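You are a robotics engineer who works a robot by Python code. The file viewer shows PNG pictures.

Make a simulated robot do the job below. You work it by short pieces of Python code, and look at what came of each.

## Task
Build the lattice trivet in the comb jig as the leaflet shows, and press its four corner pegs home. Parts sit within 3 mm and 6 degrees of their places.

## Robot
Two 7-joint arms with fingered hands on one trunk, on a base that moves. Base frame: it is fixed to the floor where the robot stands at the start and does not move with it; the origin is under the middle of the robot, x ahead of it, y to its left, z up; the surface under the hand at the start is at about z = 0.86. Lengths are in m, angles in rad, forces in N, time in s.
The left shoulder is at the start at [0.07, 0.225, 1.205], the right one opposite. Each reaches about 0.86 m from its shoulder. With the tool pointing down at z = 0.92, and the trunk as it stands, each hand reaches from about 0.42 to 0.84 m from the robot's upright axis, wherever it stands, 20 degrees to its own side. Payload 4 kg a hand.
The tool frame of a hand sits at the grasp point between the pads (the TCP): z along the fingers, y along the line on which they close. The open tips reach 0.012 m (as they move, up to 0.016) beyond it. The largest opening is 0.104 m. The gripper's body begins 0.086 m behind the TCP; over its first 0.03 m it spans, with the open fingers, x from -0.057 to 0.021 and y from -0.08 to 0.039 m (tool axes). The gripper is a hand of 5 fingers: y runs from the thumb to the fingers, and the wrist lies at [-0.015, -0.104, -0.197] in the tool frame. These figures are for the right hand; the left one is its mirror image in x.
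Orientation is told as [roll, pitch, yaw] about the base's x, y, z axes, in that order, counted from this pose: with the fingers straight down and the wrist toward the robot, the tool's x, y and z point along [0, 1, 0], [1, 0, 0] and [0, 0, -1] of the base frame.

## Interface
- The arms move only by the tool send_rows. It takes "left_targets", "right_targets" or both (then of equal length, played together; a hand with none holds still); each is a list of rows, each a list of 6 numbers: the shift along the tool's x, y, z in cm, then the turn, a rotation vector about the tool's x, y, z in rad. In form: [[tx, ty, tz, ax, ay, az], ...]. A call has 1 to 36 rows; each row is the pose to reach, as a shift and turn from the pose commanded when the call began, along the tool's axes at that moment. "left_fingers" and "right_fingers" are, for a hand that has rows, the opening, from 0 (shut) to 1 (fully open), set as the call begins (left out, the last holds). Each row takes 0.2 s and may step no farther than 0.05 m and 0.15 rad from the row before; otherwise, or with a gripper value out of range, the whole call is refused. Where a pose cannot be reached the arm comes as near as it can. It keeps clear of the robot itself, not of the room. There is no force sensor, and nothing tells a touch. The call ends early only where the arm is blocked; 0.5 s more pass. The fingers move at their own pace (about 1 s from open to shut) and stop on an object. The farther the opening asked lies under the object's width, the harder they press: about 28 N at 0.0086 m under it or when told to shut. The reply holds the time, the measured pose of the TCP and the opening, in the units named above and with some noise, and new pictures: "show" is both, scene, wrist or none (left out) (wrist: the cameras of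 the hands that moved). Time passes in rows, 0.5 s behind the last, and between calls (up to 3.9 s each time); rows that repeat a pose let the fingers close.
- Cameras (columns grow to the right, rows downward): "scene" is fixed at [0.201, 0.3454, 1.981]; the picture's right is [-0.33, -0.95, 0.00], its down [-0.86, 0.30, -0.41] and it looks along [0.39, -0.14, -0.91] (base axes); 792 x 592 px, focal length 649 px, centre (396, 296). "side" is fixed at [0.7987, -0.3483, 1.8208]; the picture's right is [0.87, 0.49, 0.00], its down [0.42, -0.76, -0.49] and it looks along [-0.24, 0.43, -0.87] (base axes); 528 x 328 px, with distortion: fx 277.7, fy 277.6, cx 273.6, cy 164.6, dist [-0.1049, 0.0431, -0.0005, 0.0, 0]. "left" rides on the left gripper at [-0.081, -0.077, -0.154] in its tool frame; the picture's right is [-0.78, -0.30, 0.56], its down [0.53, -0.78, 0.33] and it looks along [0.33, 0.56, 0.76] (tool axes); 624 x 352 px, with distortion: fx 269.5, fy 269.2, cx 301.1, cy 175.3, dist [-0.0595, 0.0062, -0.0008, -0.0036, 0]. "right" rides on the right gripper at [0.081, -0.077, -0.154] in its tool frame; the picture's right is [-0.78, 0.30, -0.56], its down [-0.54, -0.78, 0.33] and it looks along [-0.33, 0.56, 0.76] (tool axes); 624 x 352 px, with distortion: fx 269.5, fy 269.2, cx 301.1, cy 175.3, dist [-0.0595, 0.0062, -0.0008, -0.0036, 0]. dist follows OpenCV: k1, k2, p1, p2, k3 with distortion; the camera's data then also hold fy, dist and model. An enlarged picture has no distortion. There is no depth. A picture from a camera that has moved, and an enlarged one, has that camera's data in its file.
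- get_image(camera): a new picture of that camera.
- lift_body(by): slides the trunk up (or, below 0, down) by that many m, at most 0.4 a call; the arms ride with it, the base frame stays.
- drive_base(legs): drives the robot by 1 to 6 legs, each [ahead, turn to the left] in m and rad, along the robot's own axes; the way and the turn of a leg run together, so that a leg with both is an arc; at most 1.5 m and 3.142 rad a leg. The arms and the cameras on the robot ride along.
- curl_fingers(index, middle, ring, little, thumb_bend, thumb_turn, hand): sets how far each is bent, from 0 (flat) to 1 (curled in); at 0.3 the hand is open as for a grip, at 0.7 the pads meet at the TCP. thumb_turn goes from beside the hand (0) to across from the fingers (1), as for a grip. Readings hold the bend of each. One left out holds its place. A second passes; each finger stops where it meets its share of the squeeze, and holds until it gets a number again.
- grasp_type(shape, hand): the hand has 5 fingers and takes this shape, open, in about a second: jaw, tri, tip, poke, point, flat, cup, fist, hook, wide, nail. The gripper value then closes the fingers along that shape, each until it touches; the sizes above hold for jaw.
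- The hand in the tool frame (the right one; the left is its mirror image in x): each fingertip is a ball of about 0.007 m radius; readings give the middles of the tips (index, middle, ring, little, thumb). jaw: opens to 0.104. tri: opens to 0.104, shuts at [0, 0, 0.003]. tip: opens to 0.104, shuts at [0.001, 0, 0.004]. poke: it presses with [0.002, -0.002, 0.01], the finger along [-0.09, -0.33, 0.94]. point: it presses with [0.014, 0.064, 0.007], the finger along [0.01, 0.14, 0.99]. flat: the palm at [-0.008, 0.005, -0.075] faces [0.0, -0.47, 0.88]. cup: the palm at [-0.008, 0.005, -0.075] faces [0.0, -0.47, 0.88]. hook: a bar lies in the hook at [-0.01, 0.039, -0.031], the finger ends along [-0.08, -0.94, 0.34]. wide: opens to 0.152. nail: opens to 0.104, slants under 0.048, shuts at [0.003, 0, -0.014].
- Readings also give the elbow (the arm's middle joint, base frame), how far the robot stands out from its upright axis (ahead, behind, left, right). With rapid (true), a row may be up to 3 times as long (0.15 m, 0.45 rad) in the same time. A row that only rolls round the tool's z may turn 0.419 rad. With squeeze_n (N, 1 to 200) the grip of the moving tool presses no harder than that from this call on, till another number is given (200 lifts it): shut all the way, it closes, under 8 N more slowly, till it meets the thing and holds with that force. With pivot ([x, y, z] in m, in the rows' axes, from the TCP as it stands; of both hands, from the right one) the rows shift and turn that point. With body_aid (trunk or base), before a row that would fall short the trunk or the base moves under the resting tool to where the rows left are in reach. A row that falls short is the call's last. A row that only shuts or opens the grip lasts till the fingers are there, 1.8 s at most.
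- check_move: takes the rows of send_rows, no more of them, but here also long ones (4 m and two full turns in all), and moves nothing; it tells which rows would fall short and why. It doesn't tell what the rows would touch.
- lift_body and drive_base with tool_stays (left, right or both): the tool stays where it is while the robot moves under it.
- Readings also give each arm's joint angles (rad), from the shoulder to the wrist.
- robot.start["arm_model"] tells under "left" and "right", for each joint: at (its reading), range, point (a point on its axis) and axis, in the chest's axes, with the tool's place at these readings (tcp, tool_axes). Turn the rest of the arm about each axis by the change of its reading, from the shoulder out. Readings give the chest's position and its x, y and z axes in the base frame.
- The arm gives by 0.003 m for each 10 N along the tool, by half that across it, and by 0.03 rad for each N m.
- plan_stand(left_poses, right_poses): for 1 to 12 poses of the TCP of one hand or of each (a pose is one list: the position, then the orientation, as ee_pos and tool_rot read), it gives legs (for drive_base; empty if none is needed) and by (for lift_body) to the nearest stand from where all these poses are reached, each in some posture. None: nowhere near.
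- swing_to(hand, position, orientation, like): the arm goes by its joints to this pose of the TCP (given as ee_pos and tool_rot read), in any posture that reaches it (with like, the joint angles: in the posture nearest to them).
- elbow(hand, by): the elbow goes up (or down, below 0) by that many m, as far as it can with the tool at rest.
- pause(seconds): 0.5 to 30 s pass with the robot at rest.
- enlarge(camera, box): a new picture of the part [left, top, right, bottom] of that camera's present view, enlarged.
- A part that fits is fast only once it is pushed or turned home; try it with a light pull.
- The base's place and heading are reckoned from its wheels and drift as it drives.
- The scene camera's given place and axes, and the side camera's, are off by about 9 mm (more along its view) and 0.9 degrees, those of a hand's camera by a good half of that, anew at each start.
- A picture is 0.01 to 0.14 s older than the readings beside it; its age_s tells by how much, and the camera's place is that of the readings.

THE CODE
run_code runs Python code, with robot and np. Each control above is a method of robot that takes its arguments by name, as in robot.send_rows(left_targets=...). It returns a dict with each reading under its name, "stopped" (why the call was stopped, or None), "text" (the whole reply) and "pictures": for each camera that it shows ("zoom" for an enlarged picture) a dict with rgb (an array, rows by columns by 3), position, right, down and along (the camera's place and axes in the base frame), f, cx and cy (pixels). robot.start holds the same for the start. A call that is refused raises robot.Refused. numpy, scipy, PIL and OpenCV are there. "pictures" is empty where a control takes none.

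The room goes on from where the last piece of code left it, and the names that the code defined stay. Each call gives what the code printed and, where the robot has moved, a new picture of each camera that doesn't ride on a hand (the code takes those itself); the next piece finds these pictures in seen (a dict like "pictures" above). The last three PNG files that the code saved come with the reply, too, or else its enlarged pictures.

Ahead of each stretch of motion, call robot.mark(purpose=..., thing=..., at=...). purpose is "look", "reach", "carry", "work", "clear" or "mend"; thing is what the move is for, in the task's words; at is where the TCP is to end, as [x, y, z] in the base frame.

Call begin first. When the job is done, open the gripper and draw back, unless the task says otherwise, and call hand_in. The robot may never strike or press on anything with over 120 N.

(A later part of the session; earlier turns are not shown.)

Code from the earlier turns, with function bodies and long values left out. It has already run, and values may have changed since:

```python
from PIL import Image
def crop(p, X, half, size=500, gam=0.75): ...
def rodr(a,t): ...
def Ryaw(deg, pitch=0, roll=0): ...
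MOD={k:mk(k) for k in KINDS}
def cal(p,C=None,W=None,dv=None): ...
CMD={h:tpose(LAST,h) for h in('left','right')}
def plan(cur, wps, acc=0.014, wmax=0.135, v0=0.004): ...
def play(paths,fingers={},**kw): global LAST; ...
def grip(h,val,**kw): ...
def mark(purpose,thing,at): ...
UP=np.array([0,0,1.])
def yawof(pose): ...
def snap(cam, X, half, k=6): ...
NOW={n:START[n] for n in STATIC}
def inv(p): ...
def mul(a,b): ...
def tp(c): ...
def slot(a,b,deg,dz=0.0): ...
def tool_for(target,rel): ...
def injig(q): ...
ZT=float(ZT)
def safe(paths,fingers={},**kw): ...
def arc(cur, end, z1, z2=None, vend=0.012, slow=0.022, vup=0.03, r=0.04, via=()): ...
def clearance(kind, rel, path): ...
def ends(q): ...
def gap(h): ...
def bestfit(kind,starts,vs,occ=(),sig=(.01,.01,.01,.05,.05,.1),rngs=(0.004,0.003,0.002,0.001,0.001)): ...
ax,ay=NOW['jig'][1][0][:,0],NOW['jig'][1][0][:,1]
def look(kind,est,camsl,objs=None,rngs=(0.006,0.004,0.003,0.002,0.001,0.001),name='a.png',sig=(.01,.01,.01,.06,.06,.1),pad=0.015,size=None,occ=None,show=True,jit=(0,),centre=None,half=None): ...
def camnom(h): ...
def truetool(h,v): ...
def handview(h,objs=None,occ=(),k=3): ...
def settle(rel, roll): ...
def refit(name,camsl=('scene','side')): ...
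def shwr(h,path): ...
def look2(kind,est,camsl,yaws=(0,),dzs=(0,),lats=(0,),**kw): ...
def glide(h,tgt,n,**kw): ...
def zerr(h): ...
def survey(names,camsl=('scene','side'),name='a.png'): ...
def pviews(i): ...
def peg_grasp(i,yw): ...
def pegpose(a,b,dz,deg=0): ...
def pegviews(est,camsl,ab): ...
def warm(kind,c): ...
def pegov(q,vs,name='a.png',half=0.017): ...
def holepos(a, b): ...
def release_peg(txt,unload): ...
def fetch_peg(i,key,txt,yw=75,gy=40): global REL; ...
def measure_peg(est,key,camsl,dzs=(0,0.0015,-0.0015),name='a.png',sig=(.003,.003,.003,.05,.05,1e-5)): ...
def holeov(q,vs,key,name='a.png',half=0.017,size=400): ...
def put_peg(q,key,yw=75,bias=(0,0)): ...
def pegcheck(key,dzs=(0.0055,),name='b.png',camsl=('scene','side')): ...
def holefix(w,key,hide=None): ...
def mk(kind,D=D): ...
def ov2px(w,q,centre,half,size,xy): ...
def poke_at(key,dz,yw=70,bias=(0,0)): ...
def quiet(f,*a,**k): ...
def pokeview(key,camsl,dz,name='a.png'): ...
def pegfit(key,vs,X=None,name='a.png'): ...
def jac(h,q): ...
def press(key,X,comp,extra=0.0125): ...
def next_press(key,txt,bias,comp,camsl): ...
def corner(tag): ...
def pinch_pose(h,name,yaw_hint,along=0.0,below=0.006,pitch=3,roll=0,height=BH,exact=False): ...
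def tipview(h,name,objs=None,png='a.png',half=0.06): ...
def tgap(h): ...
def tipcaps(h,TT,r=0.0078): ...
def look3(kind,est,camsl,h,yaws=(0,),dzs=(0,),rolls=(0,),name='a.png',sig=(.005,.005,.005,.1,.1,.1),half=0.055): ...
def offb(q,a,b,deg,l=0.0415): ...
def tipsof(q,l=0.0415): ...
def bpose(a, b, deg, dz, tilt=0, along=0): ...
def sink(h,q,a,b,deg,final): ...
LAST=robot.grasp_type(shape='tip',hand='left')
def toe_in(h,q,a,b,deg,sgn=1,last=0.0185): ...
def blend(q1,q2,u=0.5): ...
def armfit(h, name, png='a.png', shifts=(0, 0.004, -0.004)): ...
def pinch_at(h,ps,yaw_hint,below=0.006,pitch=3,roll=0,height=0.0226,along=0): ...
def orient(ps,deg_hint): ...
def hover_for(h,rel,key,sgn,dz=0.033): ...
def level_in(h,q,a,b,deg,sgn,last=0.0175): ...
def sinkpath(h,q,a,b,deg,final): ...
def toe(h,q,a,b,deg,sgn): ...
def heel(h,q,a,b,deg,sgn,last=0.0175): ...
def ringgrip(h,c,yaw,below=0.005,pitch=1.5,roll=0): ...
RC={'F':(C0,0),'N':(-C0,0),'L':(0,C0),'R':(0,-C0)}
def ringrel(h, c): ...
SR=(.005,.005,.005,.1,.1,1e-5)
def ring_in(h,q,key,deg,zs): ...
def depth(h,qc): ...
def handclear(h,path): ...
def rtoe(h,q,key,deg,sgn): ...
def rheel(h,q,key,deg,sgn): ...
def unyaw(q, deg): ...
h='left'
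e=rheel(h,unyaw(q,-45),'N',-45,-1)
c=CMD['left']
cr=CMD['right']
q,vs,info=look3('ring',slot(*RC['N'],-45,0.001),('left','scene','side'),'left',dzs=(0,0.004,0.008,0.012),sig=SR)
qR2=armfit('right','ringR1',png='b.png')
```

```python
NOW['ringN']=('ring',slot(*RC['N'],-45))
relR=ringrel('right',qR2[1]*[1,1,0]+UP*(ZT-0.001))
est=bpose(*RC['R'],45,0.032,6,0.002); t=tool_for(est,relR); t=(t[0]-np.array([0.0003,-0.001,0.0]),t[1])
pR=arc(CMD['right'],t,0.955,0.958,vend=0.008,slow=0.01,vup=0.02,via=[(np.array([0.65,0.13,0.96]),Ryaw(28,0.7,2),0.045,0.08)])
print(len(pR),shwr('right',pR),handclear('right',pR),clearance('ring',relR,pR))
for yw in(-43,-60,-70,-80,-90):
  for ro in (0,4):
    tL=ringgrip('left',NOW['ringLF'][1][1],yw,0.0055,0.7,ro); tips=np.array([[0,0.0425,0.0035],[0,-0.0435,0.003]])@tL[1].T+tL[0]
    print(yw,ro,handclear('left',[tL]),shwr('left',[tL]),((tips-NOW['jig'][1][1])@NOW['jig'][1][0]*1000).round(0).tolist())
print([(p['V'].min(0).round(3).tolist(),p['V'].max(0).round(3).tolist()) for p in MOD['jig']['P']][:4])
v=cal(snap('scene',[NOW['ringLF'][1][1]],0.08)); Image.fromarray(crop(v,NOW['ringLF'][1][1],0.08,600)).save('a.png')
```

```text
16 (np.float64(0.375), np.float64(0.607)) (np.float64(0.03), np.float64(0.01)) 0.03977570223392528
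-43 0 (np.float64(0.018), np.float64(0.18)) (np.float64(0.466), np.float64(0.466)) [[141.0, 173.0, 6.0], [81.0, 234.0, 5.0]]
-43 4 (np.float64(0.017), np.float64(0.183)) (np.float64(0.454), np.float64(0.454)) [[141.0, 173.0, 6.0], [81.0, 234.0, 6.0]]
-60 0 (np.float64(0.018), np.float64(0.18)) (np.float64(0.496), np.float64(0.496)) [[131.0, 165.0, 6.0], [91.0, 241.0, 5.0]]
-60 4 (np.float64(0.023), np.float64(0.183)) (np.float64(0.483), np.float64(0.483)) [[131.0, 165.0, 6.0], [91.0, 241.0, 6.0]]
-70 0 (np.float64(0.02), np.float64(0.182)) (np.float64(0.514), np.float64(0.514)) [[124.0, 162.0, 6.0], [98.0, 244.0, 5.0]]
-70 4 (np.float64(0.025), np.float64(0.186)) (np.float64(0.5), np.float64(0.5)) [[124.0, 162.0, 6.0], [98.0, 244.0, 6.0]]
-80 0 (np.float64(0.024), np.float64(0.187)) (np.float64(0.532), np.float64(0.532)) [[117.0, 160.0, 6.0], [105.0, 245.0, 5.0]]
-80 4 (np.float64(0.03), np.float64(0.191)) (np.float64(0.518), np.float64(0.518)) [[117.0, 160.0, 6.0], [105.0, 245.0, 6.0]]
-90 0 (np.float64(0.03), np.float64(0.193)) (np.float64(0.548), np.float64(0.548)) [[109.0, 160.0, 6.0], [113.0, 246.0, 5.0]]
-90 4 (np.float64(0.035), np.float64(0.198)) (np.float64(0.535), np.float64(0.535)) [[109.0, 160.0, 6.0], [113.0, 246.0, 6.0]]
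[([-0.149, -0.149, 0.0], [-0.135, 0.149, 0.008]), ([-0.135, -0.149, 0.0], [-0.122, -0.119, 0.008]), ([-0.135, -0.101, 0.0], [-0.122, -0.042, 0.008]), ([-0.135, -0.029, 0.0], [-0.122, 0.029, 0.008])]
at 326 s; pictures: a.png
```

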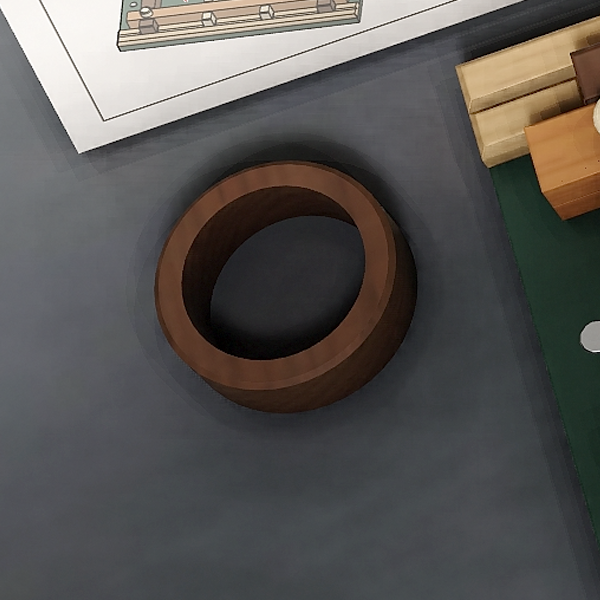

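```python
NOW.pop('ringR1')
tL=ringgrip('left',NOW['ringLF'][1][1],-60,0.0055,0.7,4); hovL=(tL[0]+UP*0.026,tL[1])
pL=arc(CMD['left'],hovL,0.96,0.955,vend=0.02,slow=0,vup=0.022,r=0.03)
print(len(pL),handclear('left',pL),shwr('left',pL),min(np.linalg.norm(a_[0]-b_[0]) for a_,b_ in zip(pR,pL+[pL[-1]]*19)))
print([(round(injig(tp(p))[1][1],3),round(p[0][2],3)) for p in pL])
mark('carry','ring',t[0]-UP*0.02)
r=safe({'right':pR,'left':pL},{'left':0.67})
q,vs,info=look3('ring',est,('right','scene','side'),'right',rolls=(0,4,-4),sig=SR); print(tgap('right'))
qL=armfit('left','ringLF',png='b.png'); depth('left',qL)
```

```text
12 (np.float64(0.036), np.float64(0.183)) (np.float64(0.274), np.float64(0.477)) 0.2953073909747152
[(np.float64(0.0), np.float64(0.919)), (np.float64(0.001), np.float64(0.939)), (np.float64(0.01), np.float64(0.956)), (np.float64(0.034), np.float64(0.959)), (np.float64(0.066), np.float64(0.958)), (np.float64(0.098), np.float64(0.958)), (np.float64(0.131), np.float64(0.957)), (np.float64(0.163), np.float64(0.956)), (np.float64(0.188), np.float64(0.954)), (np.float64(0.2), np.float64(0.941)), (np.float64(0.203), np.float64(0.922)), (np.float64(0.203), np.float64(0.912))]
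right 16 rows t=329.7 at [0.5409 0.2889 0.929 ] err mm [-0.1  0.2  0.1] mrad [-1.  2. -1.] w 0.0535 chest 1.205
left 16 rows t=329.7 at [0.6397 0.5665 0.9121] err mm [-0.6  0.2  0.6] mrad [-2.  4.  1.] w 0.0701 chest 1.205
tool off [ 1.4 -0.6  0.2]
ring in jig (-0.0005 -0.0697 0.0319) yaw 45.38 lengthtilt 6.19 roll 0.44 [158, 112, 94] inl 0.97 sd [0.1 0.1 0.1 4.7 4.1 0. ] | expected (-0.0014 -0.0701 0.0320) yaw 45.00 lengthtilt 6.00 roll 0.00
0.053599999999999995
ringLF vs NOW [ 1.5  0.5 -2.2] yaw -1.12 -0.92 [218] inl 1.00 cam tool off [-0.5  1.   1.1]
tips below top [-22.3 -22.2] mid off [-0.6 -0.4]
at 330 s; pictures: scene, side, a.png, b.png
```

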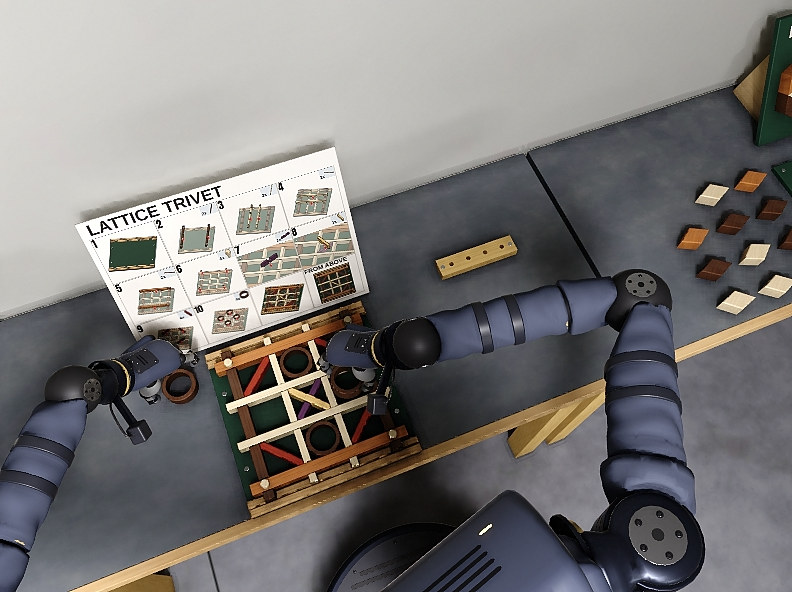

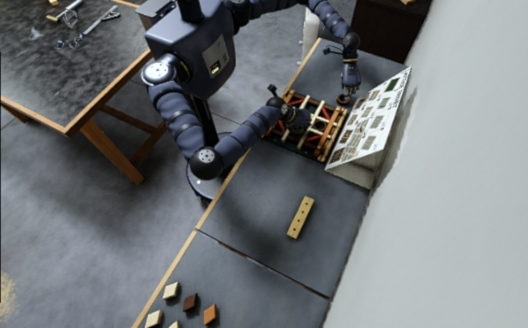

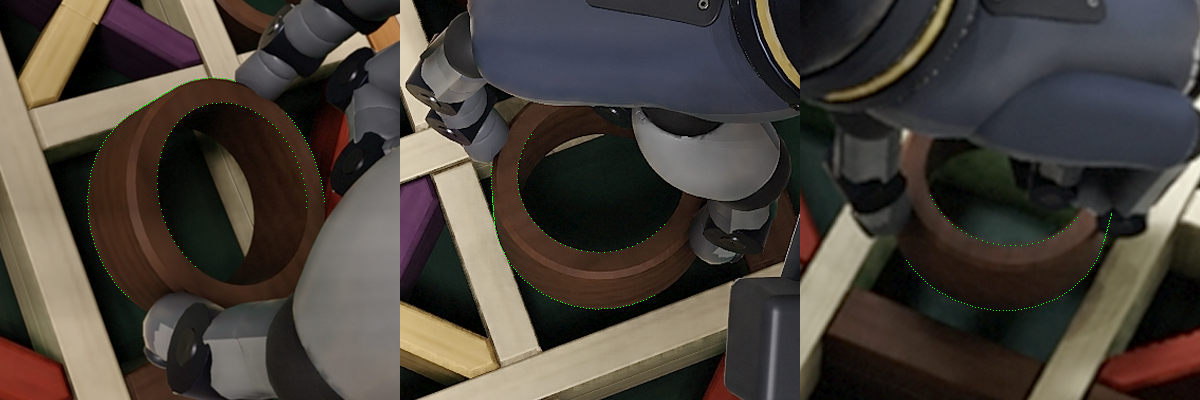

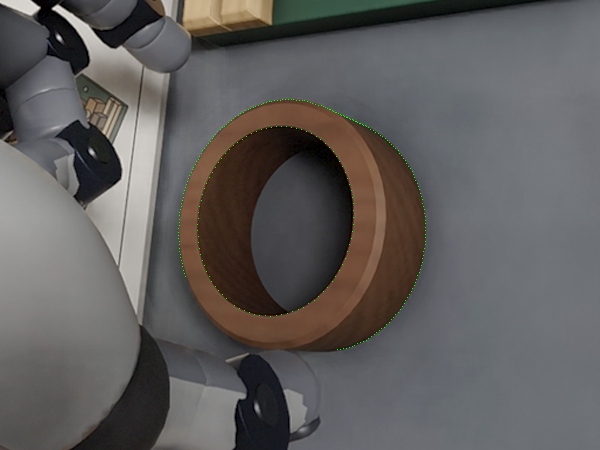

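```python
h='right'
e=rtoe(h,unyaw(q,45),'R',45,1); print(zerr(h))
q,vs,info=look3('ring',e,('right','scene','side'),h,sig=SR)
```

```text
right 3 rows t=330.6 at [0.5412 0.2873 0.9201] err mm [ 0.6 -0.3  0.5] mrad [ 2. -1. -1.] w 0.0535 chest 1.205
0.0004957744011160337
tool off [ 1.1 -1.4  0.2]
ring in jig (-0.0013 -0.0715 0.0229) yaw 45.01 lengthtilt 6.22 roll -0.07 [158, 116, 86] inl 0.86 sd [0.1 0.1 0.1 4.8 4.3 0. ] | expected (-0.0008 -0.0707 0.0226) yaw 45.00 lengthtilt 6.00 roll 0.00
at 331 s; pictures: scene, side, a.png
```

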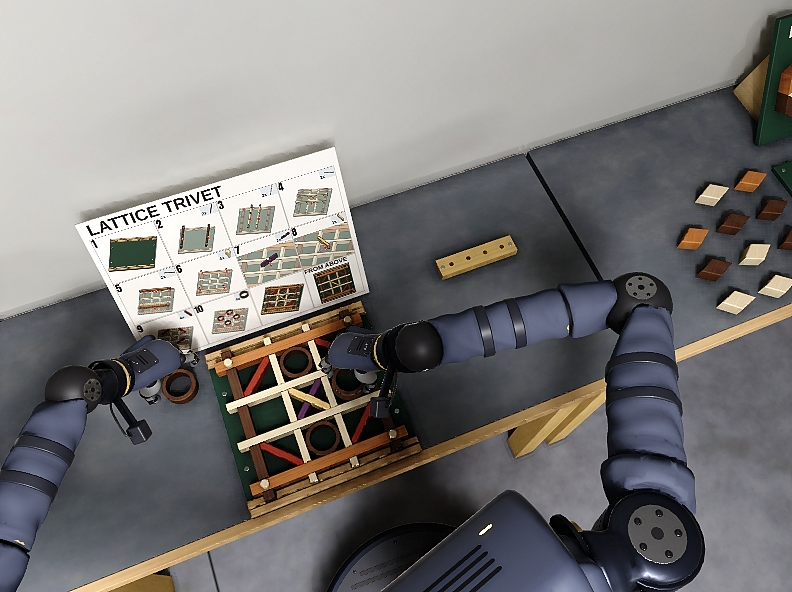

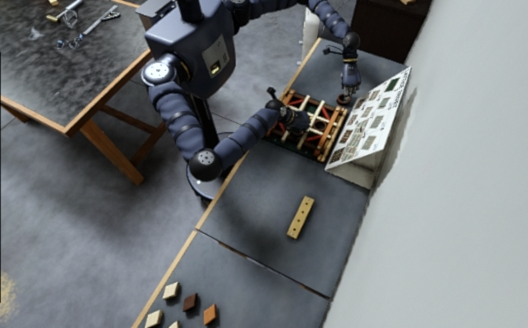

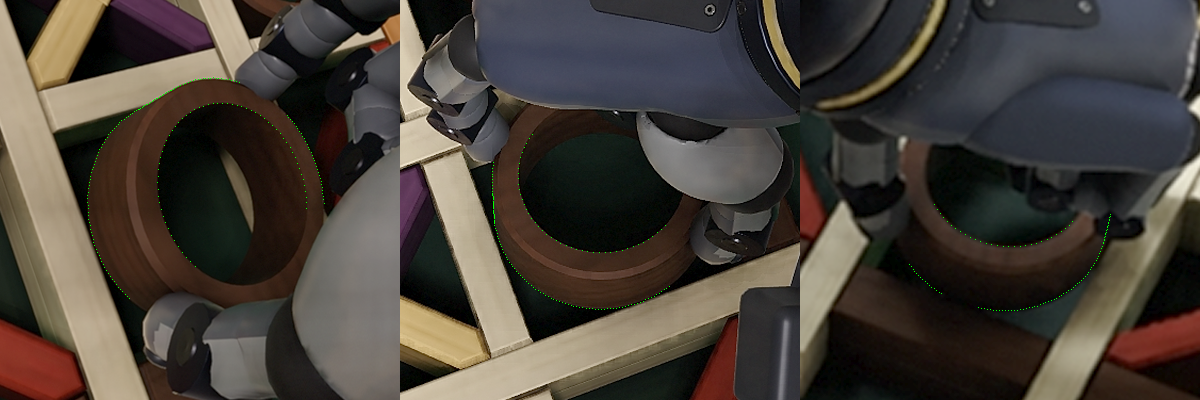

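```python
e=rheel(h,unyaw(q,45),'R',45,1); print(zerr(h))
q,vs,info=look3('ring',e,('right','scene','side'),h,dzs=(0,0.002),sig=SR); print(np.array(LAST['right_fingertips'])[[0,4]])
```

```text
right 4 rows t=331.7 at [0.5401 0.2886 0.9149] err mm [-0.3 -0.5  0.3] mrad [ 1.  2. -3.] w 0.0536 chest 1.205
0.000258493718124142
tool off [ 1.9 -1.3  0.8]
ring in jig (0.0005 -0.0714 0.0185) yaw 45.00 lengthtilt 0.54 roll 0.33 [146, 95, 73] inl 0.91 sd [0.1 0.1 0.1 4.9 4.6 0. ] | expected (0.0001 -0.0716 0.0180) yaw 45.00 lengthtilt 0.00 roll 0.00
[[ 0.      0.0328  0.0047]
 [-0.0002 -0.0367  0.0033]]
at 332 s; pictures: scene, side, a.png
```

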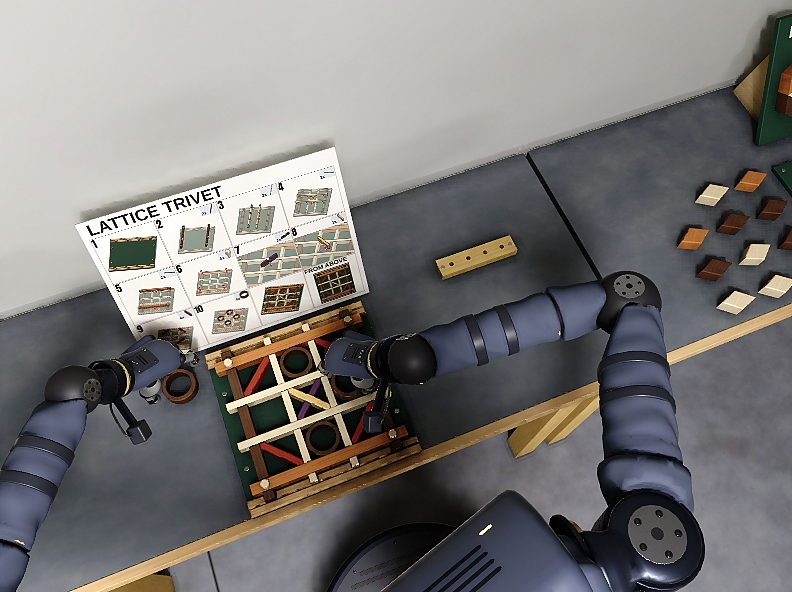

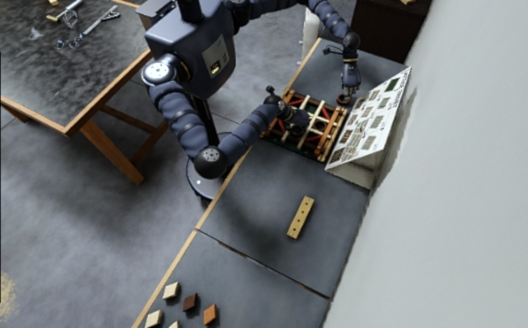

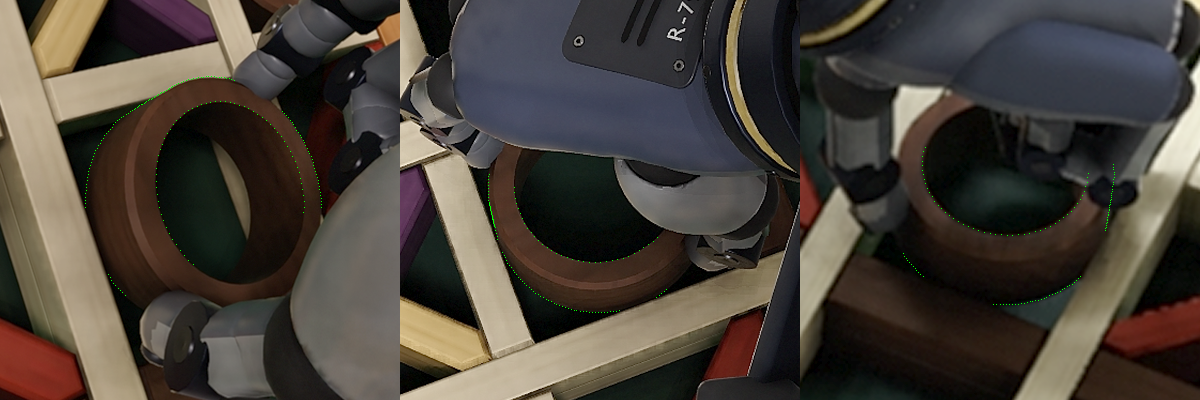

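```python
c=CMD['right']
gL=ringgrip('left',qL[1]*[1,1,0]+UP*(ZT-0.0025),-60,0.0055,0.7,4)
pL=plan(CMD['left'],[(gL[0]+UP*0.016,gL[1],0.008,0.006),(gL[0],gL[1],0.006)])
print(handclear('left',pL))
r=safe({'right':plan(c,[(c[0]-UP*0.0045-ax*0.0003,c[1],0.002)]),'left':pL}); print(zerr('right'),zerr('left'))
assert zerr('right')<0.002 and zerr('left')<0.0025
qL=armfit('left','ringLF',png='b.png'); depth('left',qL)
```

```text
(np.float64(0.021), np.float64(0.182))
right 5 rows t=333.0 at [0.5397 0.2899 0.9104] err mm [-0.4  0.9  0.3] mrad [ 3.  3. -3.] w 0.0536 chest 1.205
left 5 rows t=333.0 at [0.6426 0.5667 0.8847] err mm [ 0.7 -0.1  1.3] mrad [-2.  4.  1.] w 0.0701 chest 1.205
0.000258493718124031 0.001251755984786107
ringLF vs NOW [ 0.8  1.  -2.4] yaw -1.13 -0.92 [199] inl 0.98 cam tool off [-1.1 -0.3  0.8]
tips below top [5.6 5.6] mid off [ 1.6 -0.3]
at 333 s; pictures: scene, side, b.png
```

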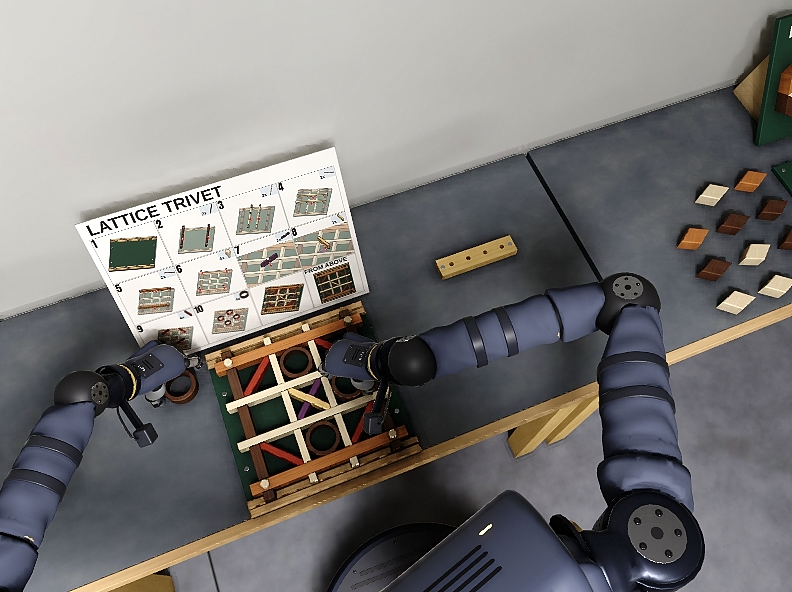

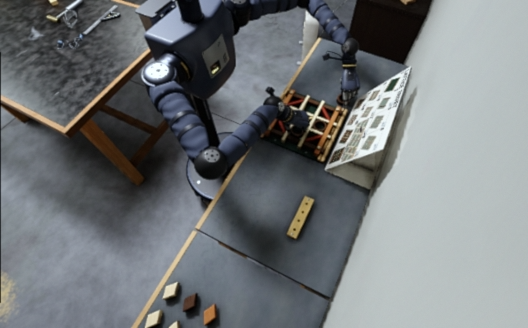

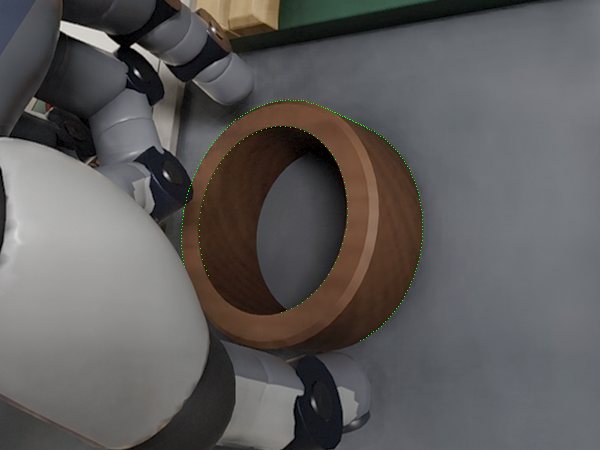

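```python
mark('clear','ring',CMD['right'][0]+UP*0.05)
play({'left':[CMD['left']],'right':[CMD['right']]},{'left':0.0,'right':0.605},squeeze_n=8); print(tgap('left'),tgap('right'))
q,vs,info=look3('ring',slot(*RC['R'],45,0.001),('right','scene','side'),'right',dzs=(0,0.004,0.008,0.012),sig=SR)
qL2=armfit('left','ringLF',png='b.png'); depth('left',qL2)
```

```text
left 1 rows t=334.5 at [0.6417 0.5672 0.8854] err mm [-0.2  0.4  2. ] mrad [-2.  4.  1.] w 0.0532 chest 1.205
right 1 rows t=334.5 at [0.5396 0.2898 0.9106] err mm [-0.5  0.8  0.5] mrad [ 3.  3. -3.] w 0.0664 chest 1.205
0.054000000000000006 0.0646
tool off [ 1.6 -1.2 -0.4]
ring in jig (-0.0003 -0.0721 0.0002) yaw 45.00 lengthtilt 0.35 roll 0.83 [143, 66, 65] inl 0.87 sd [0.2 0.1 0.2 4.8 5.  0. ] | expected (0.0000 -0.0716 0.0010) yaw 45.00 lengthtilt 0.00 roll 0.00
ringLF vs NOW [ 0.6  0.6 -2.8] yaw -1.06 -0.92 [168] inl 1.00 cam tool off [-0.1 -0.3  1.2]
tips below top [4.7 5. ] mid off [0.6 1.4]
at 335 s; pictures: scene, side, a.png, b.png
```

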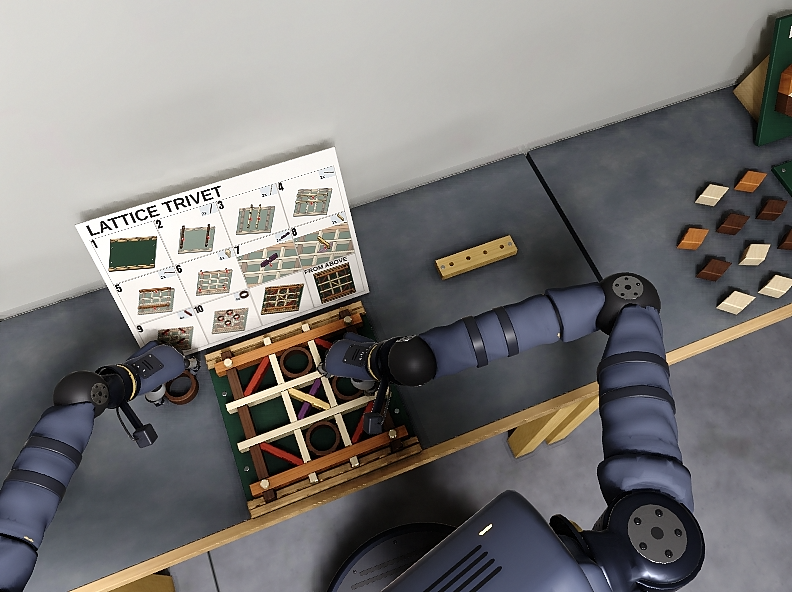

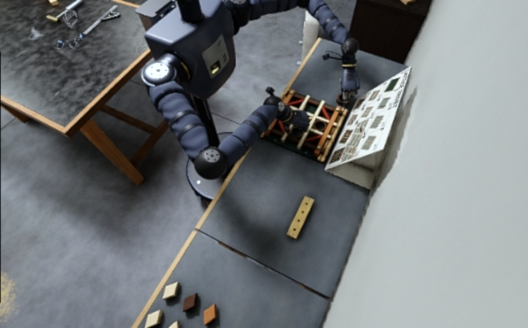

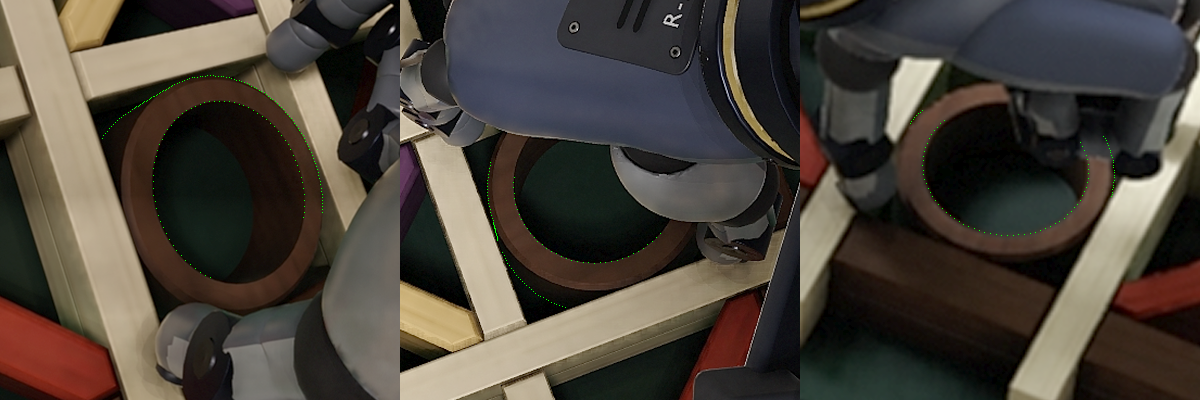

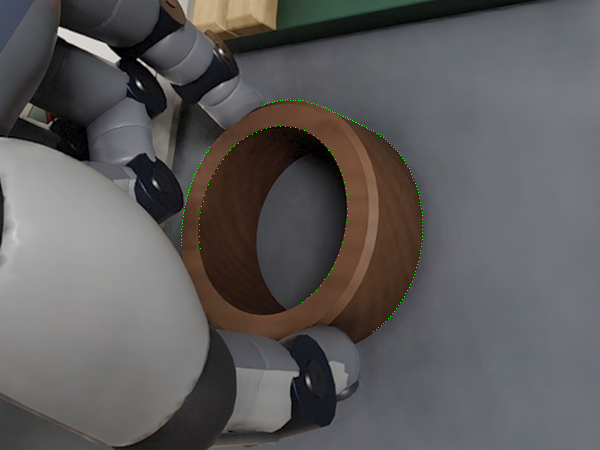

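```python
NOW['ringR']=('ring',slot(*RC['R'],45)); NOW.pop('ringLF')
relL=ringrel('left',qL2[1])
est=bpose(*RC['L'],-45,0.032,-6,-0.002); t=tool_for(est,relL); t=(t[0]-np.array([0.0007,0.0003,0.0017]),t[1])
pL=arc(CMD['left'],t,0.958,0.958,vend=0.008,slow=0.01,vup=0.02)
c=CMD['right']; parkR=(np.array([0.56,0.06,0.985]),Ryaw(58,0,0))
pR=plan(c,[(np.r_[c[0][:2],0.97],c[1],0.025,0.04),(parkR[0],parkR[1],0.045)])
print(len(pL),len(pR),shwr('left',pL),shwr('right',pR),handclear('left',pL),min(np.linalg.norm(a_[0]-b_[0]) for a_,b_ in zip(pL,pR+[pR[-1]]*19)))
mark('carry','ring',t[0]-UP*0.02)
r=safe({'right':pR,'left':pL},{'right':0.66})
q,vs,info=look3('ring',est,('left','scene','side'),'left',rolls=(0,4,-4),sig=SR); print(tgap('left'))
```

```text
11 10 (np.float64(0.329), np.float64(0.483)) (np.float64(0.348), np.float64(0.375)) (np.float64(0.026), np.float64(0.182)) 0.2969552000725165
right 11 rows t=337.2 at [0.561  0.0593 0.9836] err mm [ 1.  -0.7 -1.4] mrad [ 3. -3.  2.] w 0.0710 chest 1.205
left 11 rows t=337.2 at [0.5366 0.4309 0.9302] err mm [0.4 0.3 1.7] mrad [-1.  0.  2.] w 0.0532 chest 1.205
tool off [ 0.8 -0.3  1.9]
ring in jig (-0.0016 0.0697 0.0322) yaw -45.42 lengthtilt -6.12 roll 0.05 [167, 112, 135] inl 0.98 sd [0.1 0.1 0.1 4.6 4.1 0. ] | expected (-0.0014 0.0701 0.0320) yaw -45.00 lengthtilt -6.00 roll 0.00
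0.054000000000000006
at 337 s; pictures: scene, side, a.png
```

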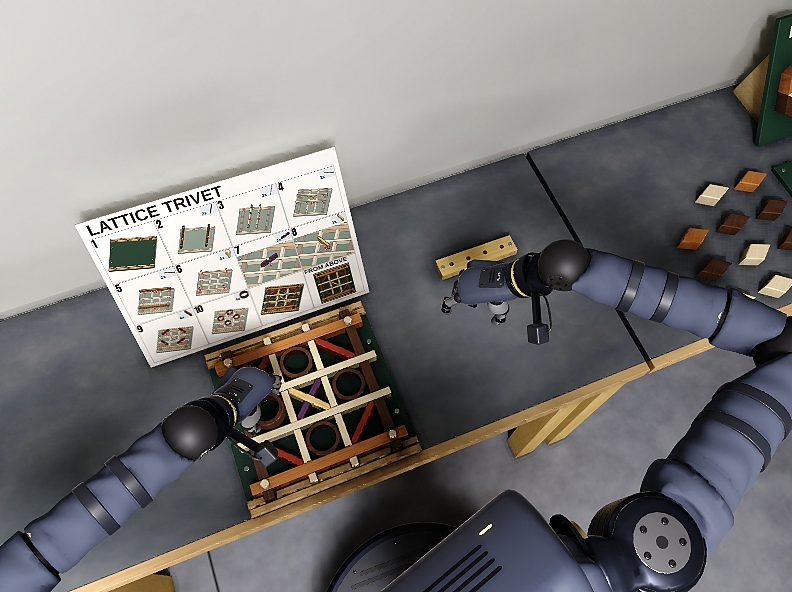

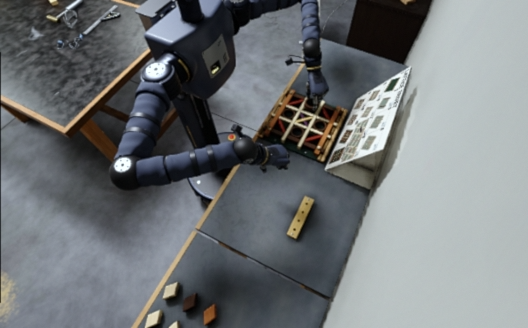

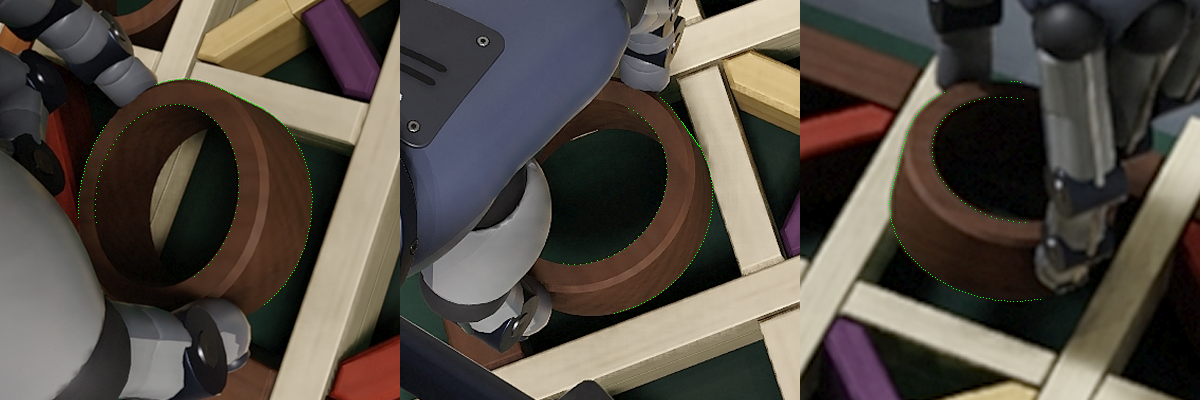

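```python
h='left'
e=rtoe(h,unyaw(q,-45),'L',-45,-1); print(zerr(h))
q,vs,info=look3('ring',e,('left','scene','side'),h,sig=SR)
```

```text
left 3 rows t=338.2 at [0.5352 0.4325 0.9191] err mm [-1.6  0.8  0.2] mrad [-2.  3.  2.] w 0.0532 chest 1.205
0.00021803162576716772
tool off [0.4 0.1 2.2]
ring in jig (-0.0014 0.0710 0.0229) yaw -45.00 lengthtilt -6.22 roll 0.01 [166, 115, 136] inl 0.92 sd [0.1 0.1 0.1 4.6 4.1 0. ] | expected (-0.0008 0.0707 0.0226) yaw -45.00 lengthtilt -6.00 roll 0.00
at 338 s; pictures: scene, side, a.png
```

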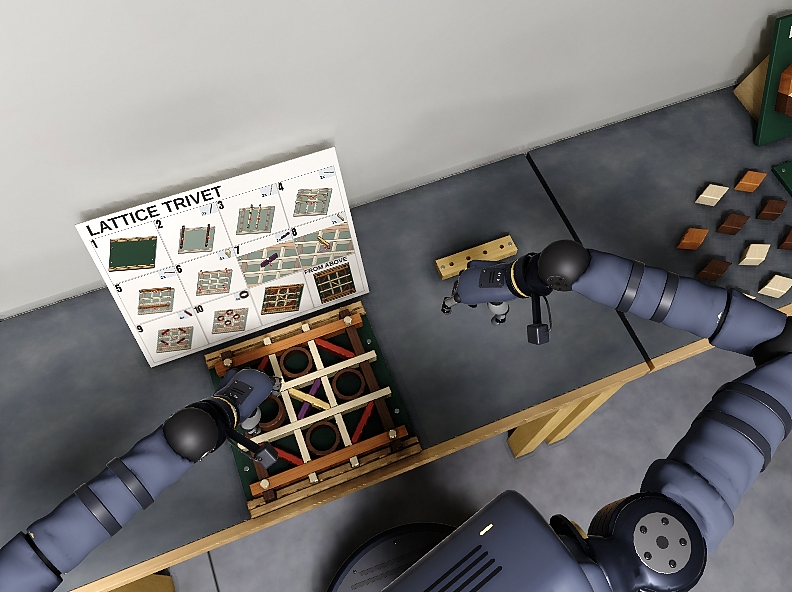

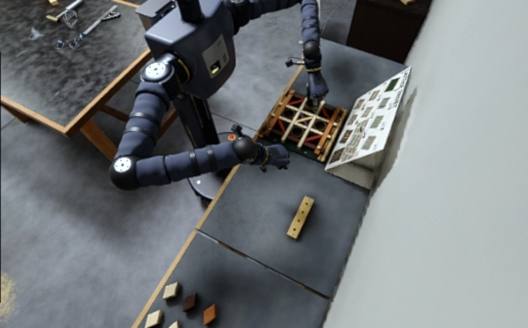

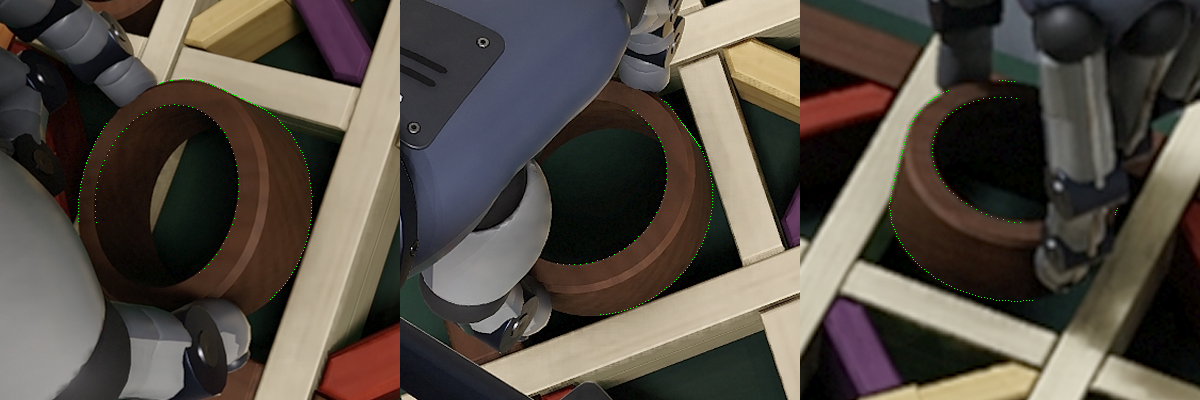

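```python
e=rheel(h,unyaw(q,-45),'L',-45,-1); print(zerr(h))
q,vs,info=look3('ring',e,('left','scene','side'),h,dzs=(0,0.002),sig=SR); print(np.array(LAST['left_fingertips'])[[0,4]],CMD[h][0])
```

```text
left 4 rows t=339.5 at [0.5371 0.4301 0.915 ] err mm [ 0.3 -0.6  0.8] mrad [-1.  3.  3.] w 0.0532 chest 1.205
0.0007652371014674753
tool off [0.6 0.2 1.9]
ring in jig (0.0001 0.0719 0.0180) yaw -45.00 lengthtilt -0.34 roll 0.45 [142, 86, 125] inl 0.92 sd [0.1 0.1 0.1 4.8 4.3 0. ] | expected (0.0001 0.0716 0.0180) yaw -45.00 lengthtilt 0.00 roll 0.00
[[ 0.0001  0.0317  0.0038]
 [-0.0005 -0.0363  0.0033]] [0.5368 0.4307 0.9142]
at 339 s; pictures: scene, side, a.png
```

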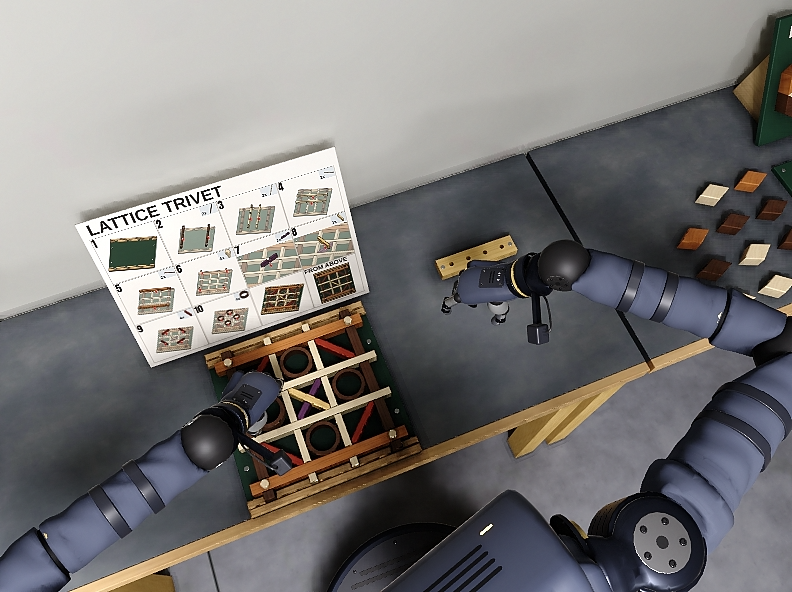

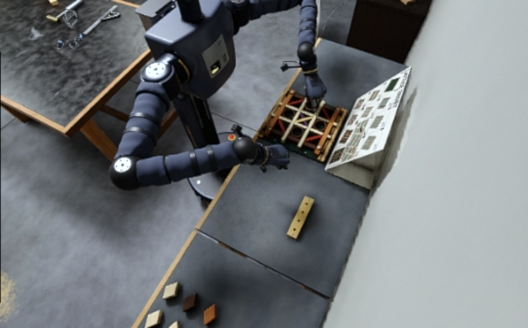

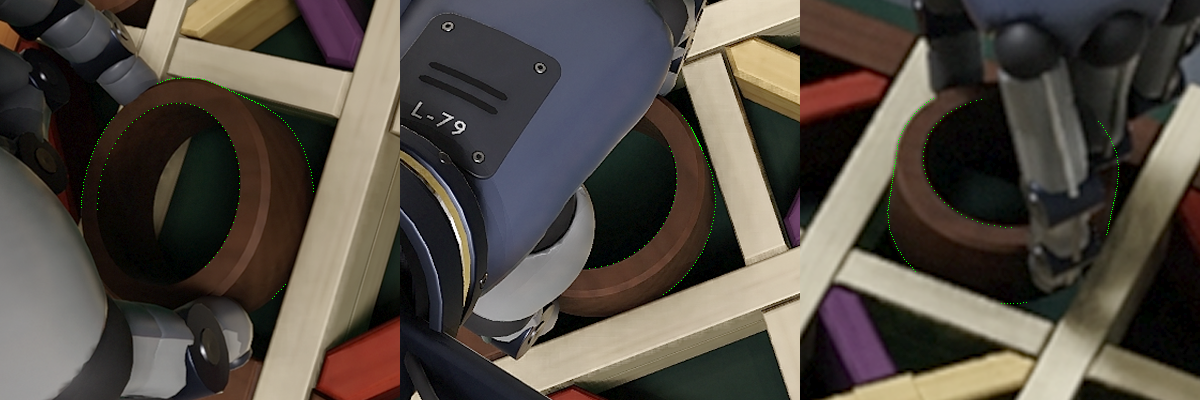

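```python
c=CMD['left']
r=safe({'left':plan(c,[(c[0]-UP*0.0056,c[1],0.002)])}); print(zerr('left'))
assert zerr('left')<0.002
mark('clear','ring',[0.56,0.68,0.99])
grip('left',0.605); print(tgap('left'))
q,vs,info=look3('ring',slot(*RC['L'],-45,0.001),('left','scene','side'),'left',dzs=(0,0.004,0.008,0.012),sig=SR)
```

```text
left 3 rows t=340.3 at [0.5371 0.4316 0.909 ] err mm [0.3 0.9 0.4] mrad [2. 4. 1.] w 0.0532 chest 1.205
0.0003652371014675193
left 1 rows t=341.4 at [0.5371 0.4315 0.9092] err mm [0.3 0.8 0.6] mrad [2. 4. 1.] w 0.0664 chest 1.205
0.06430000000000001
tool off [0.9 0.3 2. ]
ring in jig (0.0003 0.0718 0.0001) yaw -45.00 lengthtilt -0.49 roll 0.17 [151, 61, 89] inl 0.84 sd [0.1 0.1 0.1 4.8 4.2 0. ] | expected (0.0000 0.0715 0.0010) yaw -45.00 lengthtilt 0.00 roll 0.00
at 341 s; pictures: scene, side, a.png
```

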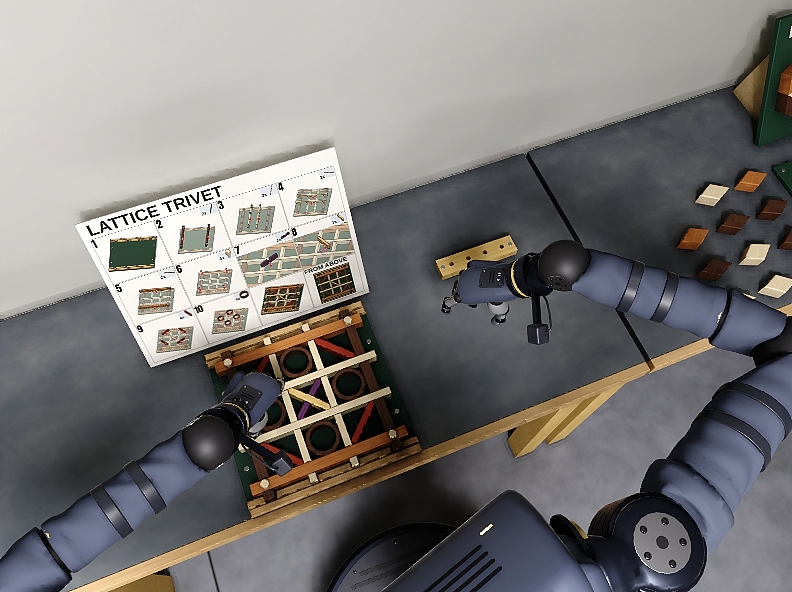

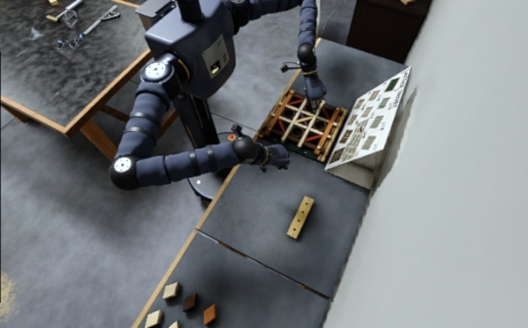

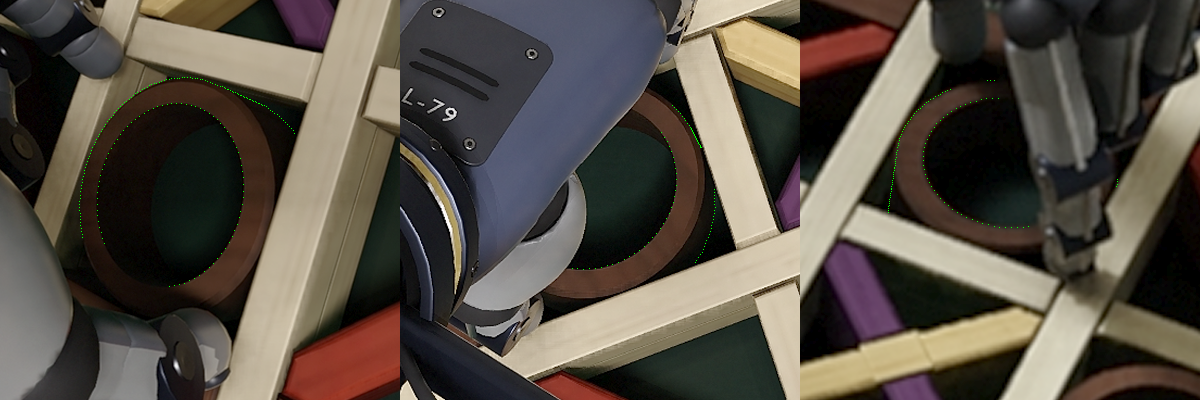

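```python
NOW['ringL']=('ring',slot(*RC['L'],-45))
c=CMD['left']; parkL=(np.array([0.55,0.67,0.99]),Ryaw(-62,0,0))
r=safe({'left':plan(c,[(np.r_[c[0][:2],0.945],c[1],0.025)])})
c=CMD['left']
r=safe({'left':plan(c,[(np.array([0.537,0.47,0.985]),Ryaw(-46,0,3),0.04,0.04),(parkL[0],parkL[1],0.045)]),'right':[CMD['right']]},{'left':1.0,'right':1.0})
names=[n for n in NOW if n!='jig']; print(names)
vs=survey(names,('scene','side','left','right'),name='a.png')
```

```text
left 3 rows t=342.4 at [0.5356 0.4308 0.9452] err mm [-1.2  0.1  0.2] mrad [-1.  3.  4.] w 0.0667 chest 1.205
left 9 rows t=344.6 at [0.5517 0.6704 0.9904] err mm [1.7 0.4 0.4] mrad [-2. -3.  2.] w 0.0979 chest 1.210
right 9 rows t=344.6 at [0.5608 0.0595 0.9837] err mm [ 0.8 -0.5 -1.3] mrad [ 2. -5.  2.] w 0.0920 chest 1.210
['darkA', 'darkB', 'lightA', 'lightB', 'crossF', 'crossN', 'orR', 'orL', 'purple', 'yellow', 'redNR', 'redNL', 'redFL', 'redFR', 'ringF', 'ringN', 'ringR', 'ringL']
 located left [ 1.2 -3.4  0.6 -0.4 -3.3  0.2] [('jig', 446, 0.59), ('darkA', 309, 0.74), ('lightB', 173, 0.83), ('crossF', 160, 0.88), ('crossN', 148, 0.96), ('orR', 132, 0.92), ('purple', 83, 0.71), ('yellow', 68, 0.62), ('redNL', 85, 0.68), ('redFL', 91, 0.75), ('ringN', 40, 0.78), ('ringL', 176, 0.55)]
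 tool is off its command by [ 0.2 -3.5  1.8] [ 3. -4.  7.]
 located right [-0.9 -2.1  1.2 -0.9  3.8  0.6] [('jig', 317, 0.62), ('darkB', 309, 0.75), ('lightA', 150, 0.79), ('lightB', 76, 0.78), ('crossF', 115, 0.89), ('crossN', 139, 0.82), ('orR', 164, 0.64), ('purple', 44, 1.0), ('yellow', 28, 1.0), ('redNR', 57, 0.95), ('redFR', 91, 0.58), ('ringF', 168, 0.82), ('ringR', 175, 0.61)]
 tool is off its command by [ 1.6 -0.3 -1.2] [ 2. -7.  0.]
darkA   (0.0002 0.1105 0.0003) yaw 90.03 lengthtilt -0.07 roll -0.42 [225, 210, 277, 0] inl 0.84
darkB   (0.0000 -0.1104 0.0001) yaw 90.02 lengthtilt -0.05 roll 0.01 [216, 236, 35, 271] inl 0.80
lightA  (-0.0001 -0.0362 0.0001) yaw 90.02 lengthtilt 0.20 roll 1.55 [457, 179, 104, 142] inl 0.77
lightB  (-0.0003 0.0366 0.0002) yaw 90.05 lengthtilt 0.09 roll -0.74 [441, 179, 164, 63] inl 0.87
crossF  (0.0359 -0.0001 0.0005) yaw 0.01 lengthtilt 0.01 roll -0.76 [264, 245, 158, 120] inl 0.85
crossN  (-0.0358 -0.0001 0.0008) yaw -0.03 lengthtilt 0.03 roll -0.67 [269, 185, 154, 140] inl 0.92
orR     (-0.1105 -0.0001 0.0002) yaw 0.00 lengthtilt 0.02 roll -0.14 [356, 297, 136, 194] inl 0.89
orL     (0.1100 -0.0001 0.0004) yaw -0.03 lengthtilt -0.01 roll -0.45 [308, 353, 213, 177] inl 0.81
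purple  (0.0003 -0.0002 -0.0003) yaw 45.49 lengthtilt 0.06 roll -0.25 [128, 109, 72, 41] inl 0.83
yellow  (0.0001 -0.0004 0.0005) yaw -45.08 lengthtilt 0.31 roll -0.12 [158, 87, 69, 28] inl 0.84
redNR   (-0.0718 -0.0710 0.0004) yaw 44.51 lengthtilt 0.01 roll 0.32 [101, 96, 0, 60] inl 0.80
redNL   (-0.0721 0.0720 0.0011) yaw -44.76 lengthtilt 1.09 roll -0.17 [90, 47, 68, 0] inl 0.85
redFL   (0.0710 0.0721 0.0008) yaw 44.70 lengthtilt 1.17 roll 0.08 [88, 76, 93, 8] inl 0.86
redFR   (0.0719 -0.0708 0.0009) yaw -45.33 lengthtilt 0.21 roll -0.53 [80, 64, 35, 93] inl 0.83
ringF   (0.0716 0.0004 -0.0002) yaw 45.00 lengthtilt 0.44 roll 0.17 [205, 180, 168, 169] inl 0.76
ringN   (-0.0721 -0.0006 0.0002) yaw -45.00 lengthtilt -0.58 roll -0.82 [199, 177, 38, 5] inl 0.83
ringR   (0.0002 -0.0724 0.0000) yaw 45.00 lengthtilt -0.52 roll 0.67 [215, 177, 0, 173] inl 0.84
ringL   (0.0004 0.0720 -0.0001) yaw -45.00 lengthtilt -0.04 roll 0.43 [220, 175, 178, 0] inl 0.82
at 354 s; pictures: scene, side, a.png
```

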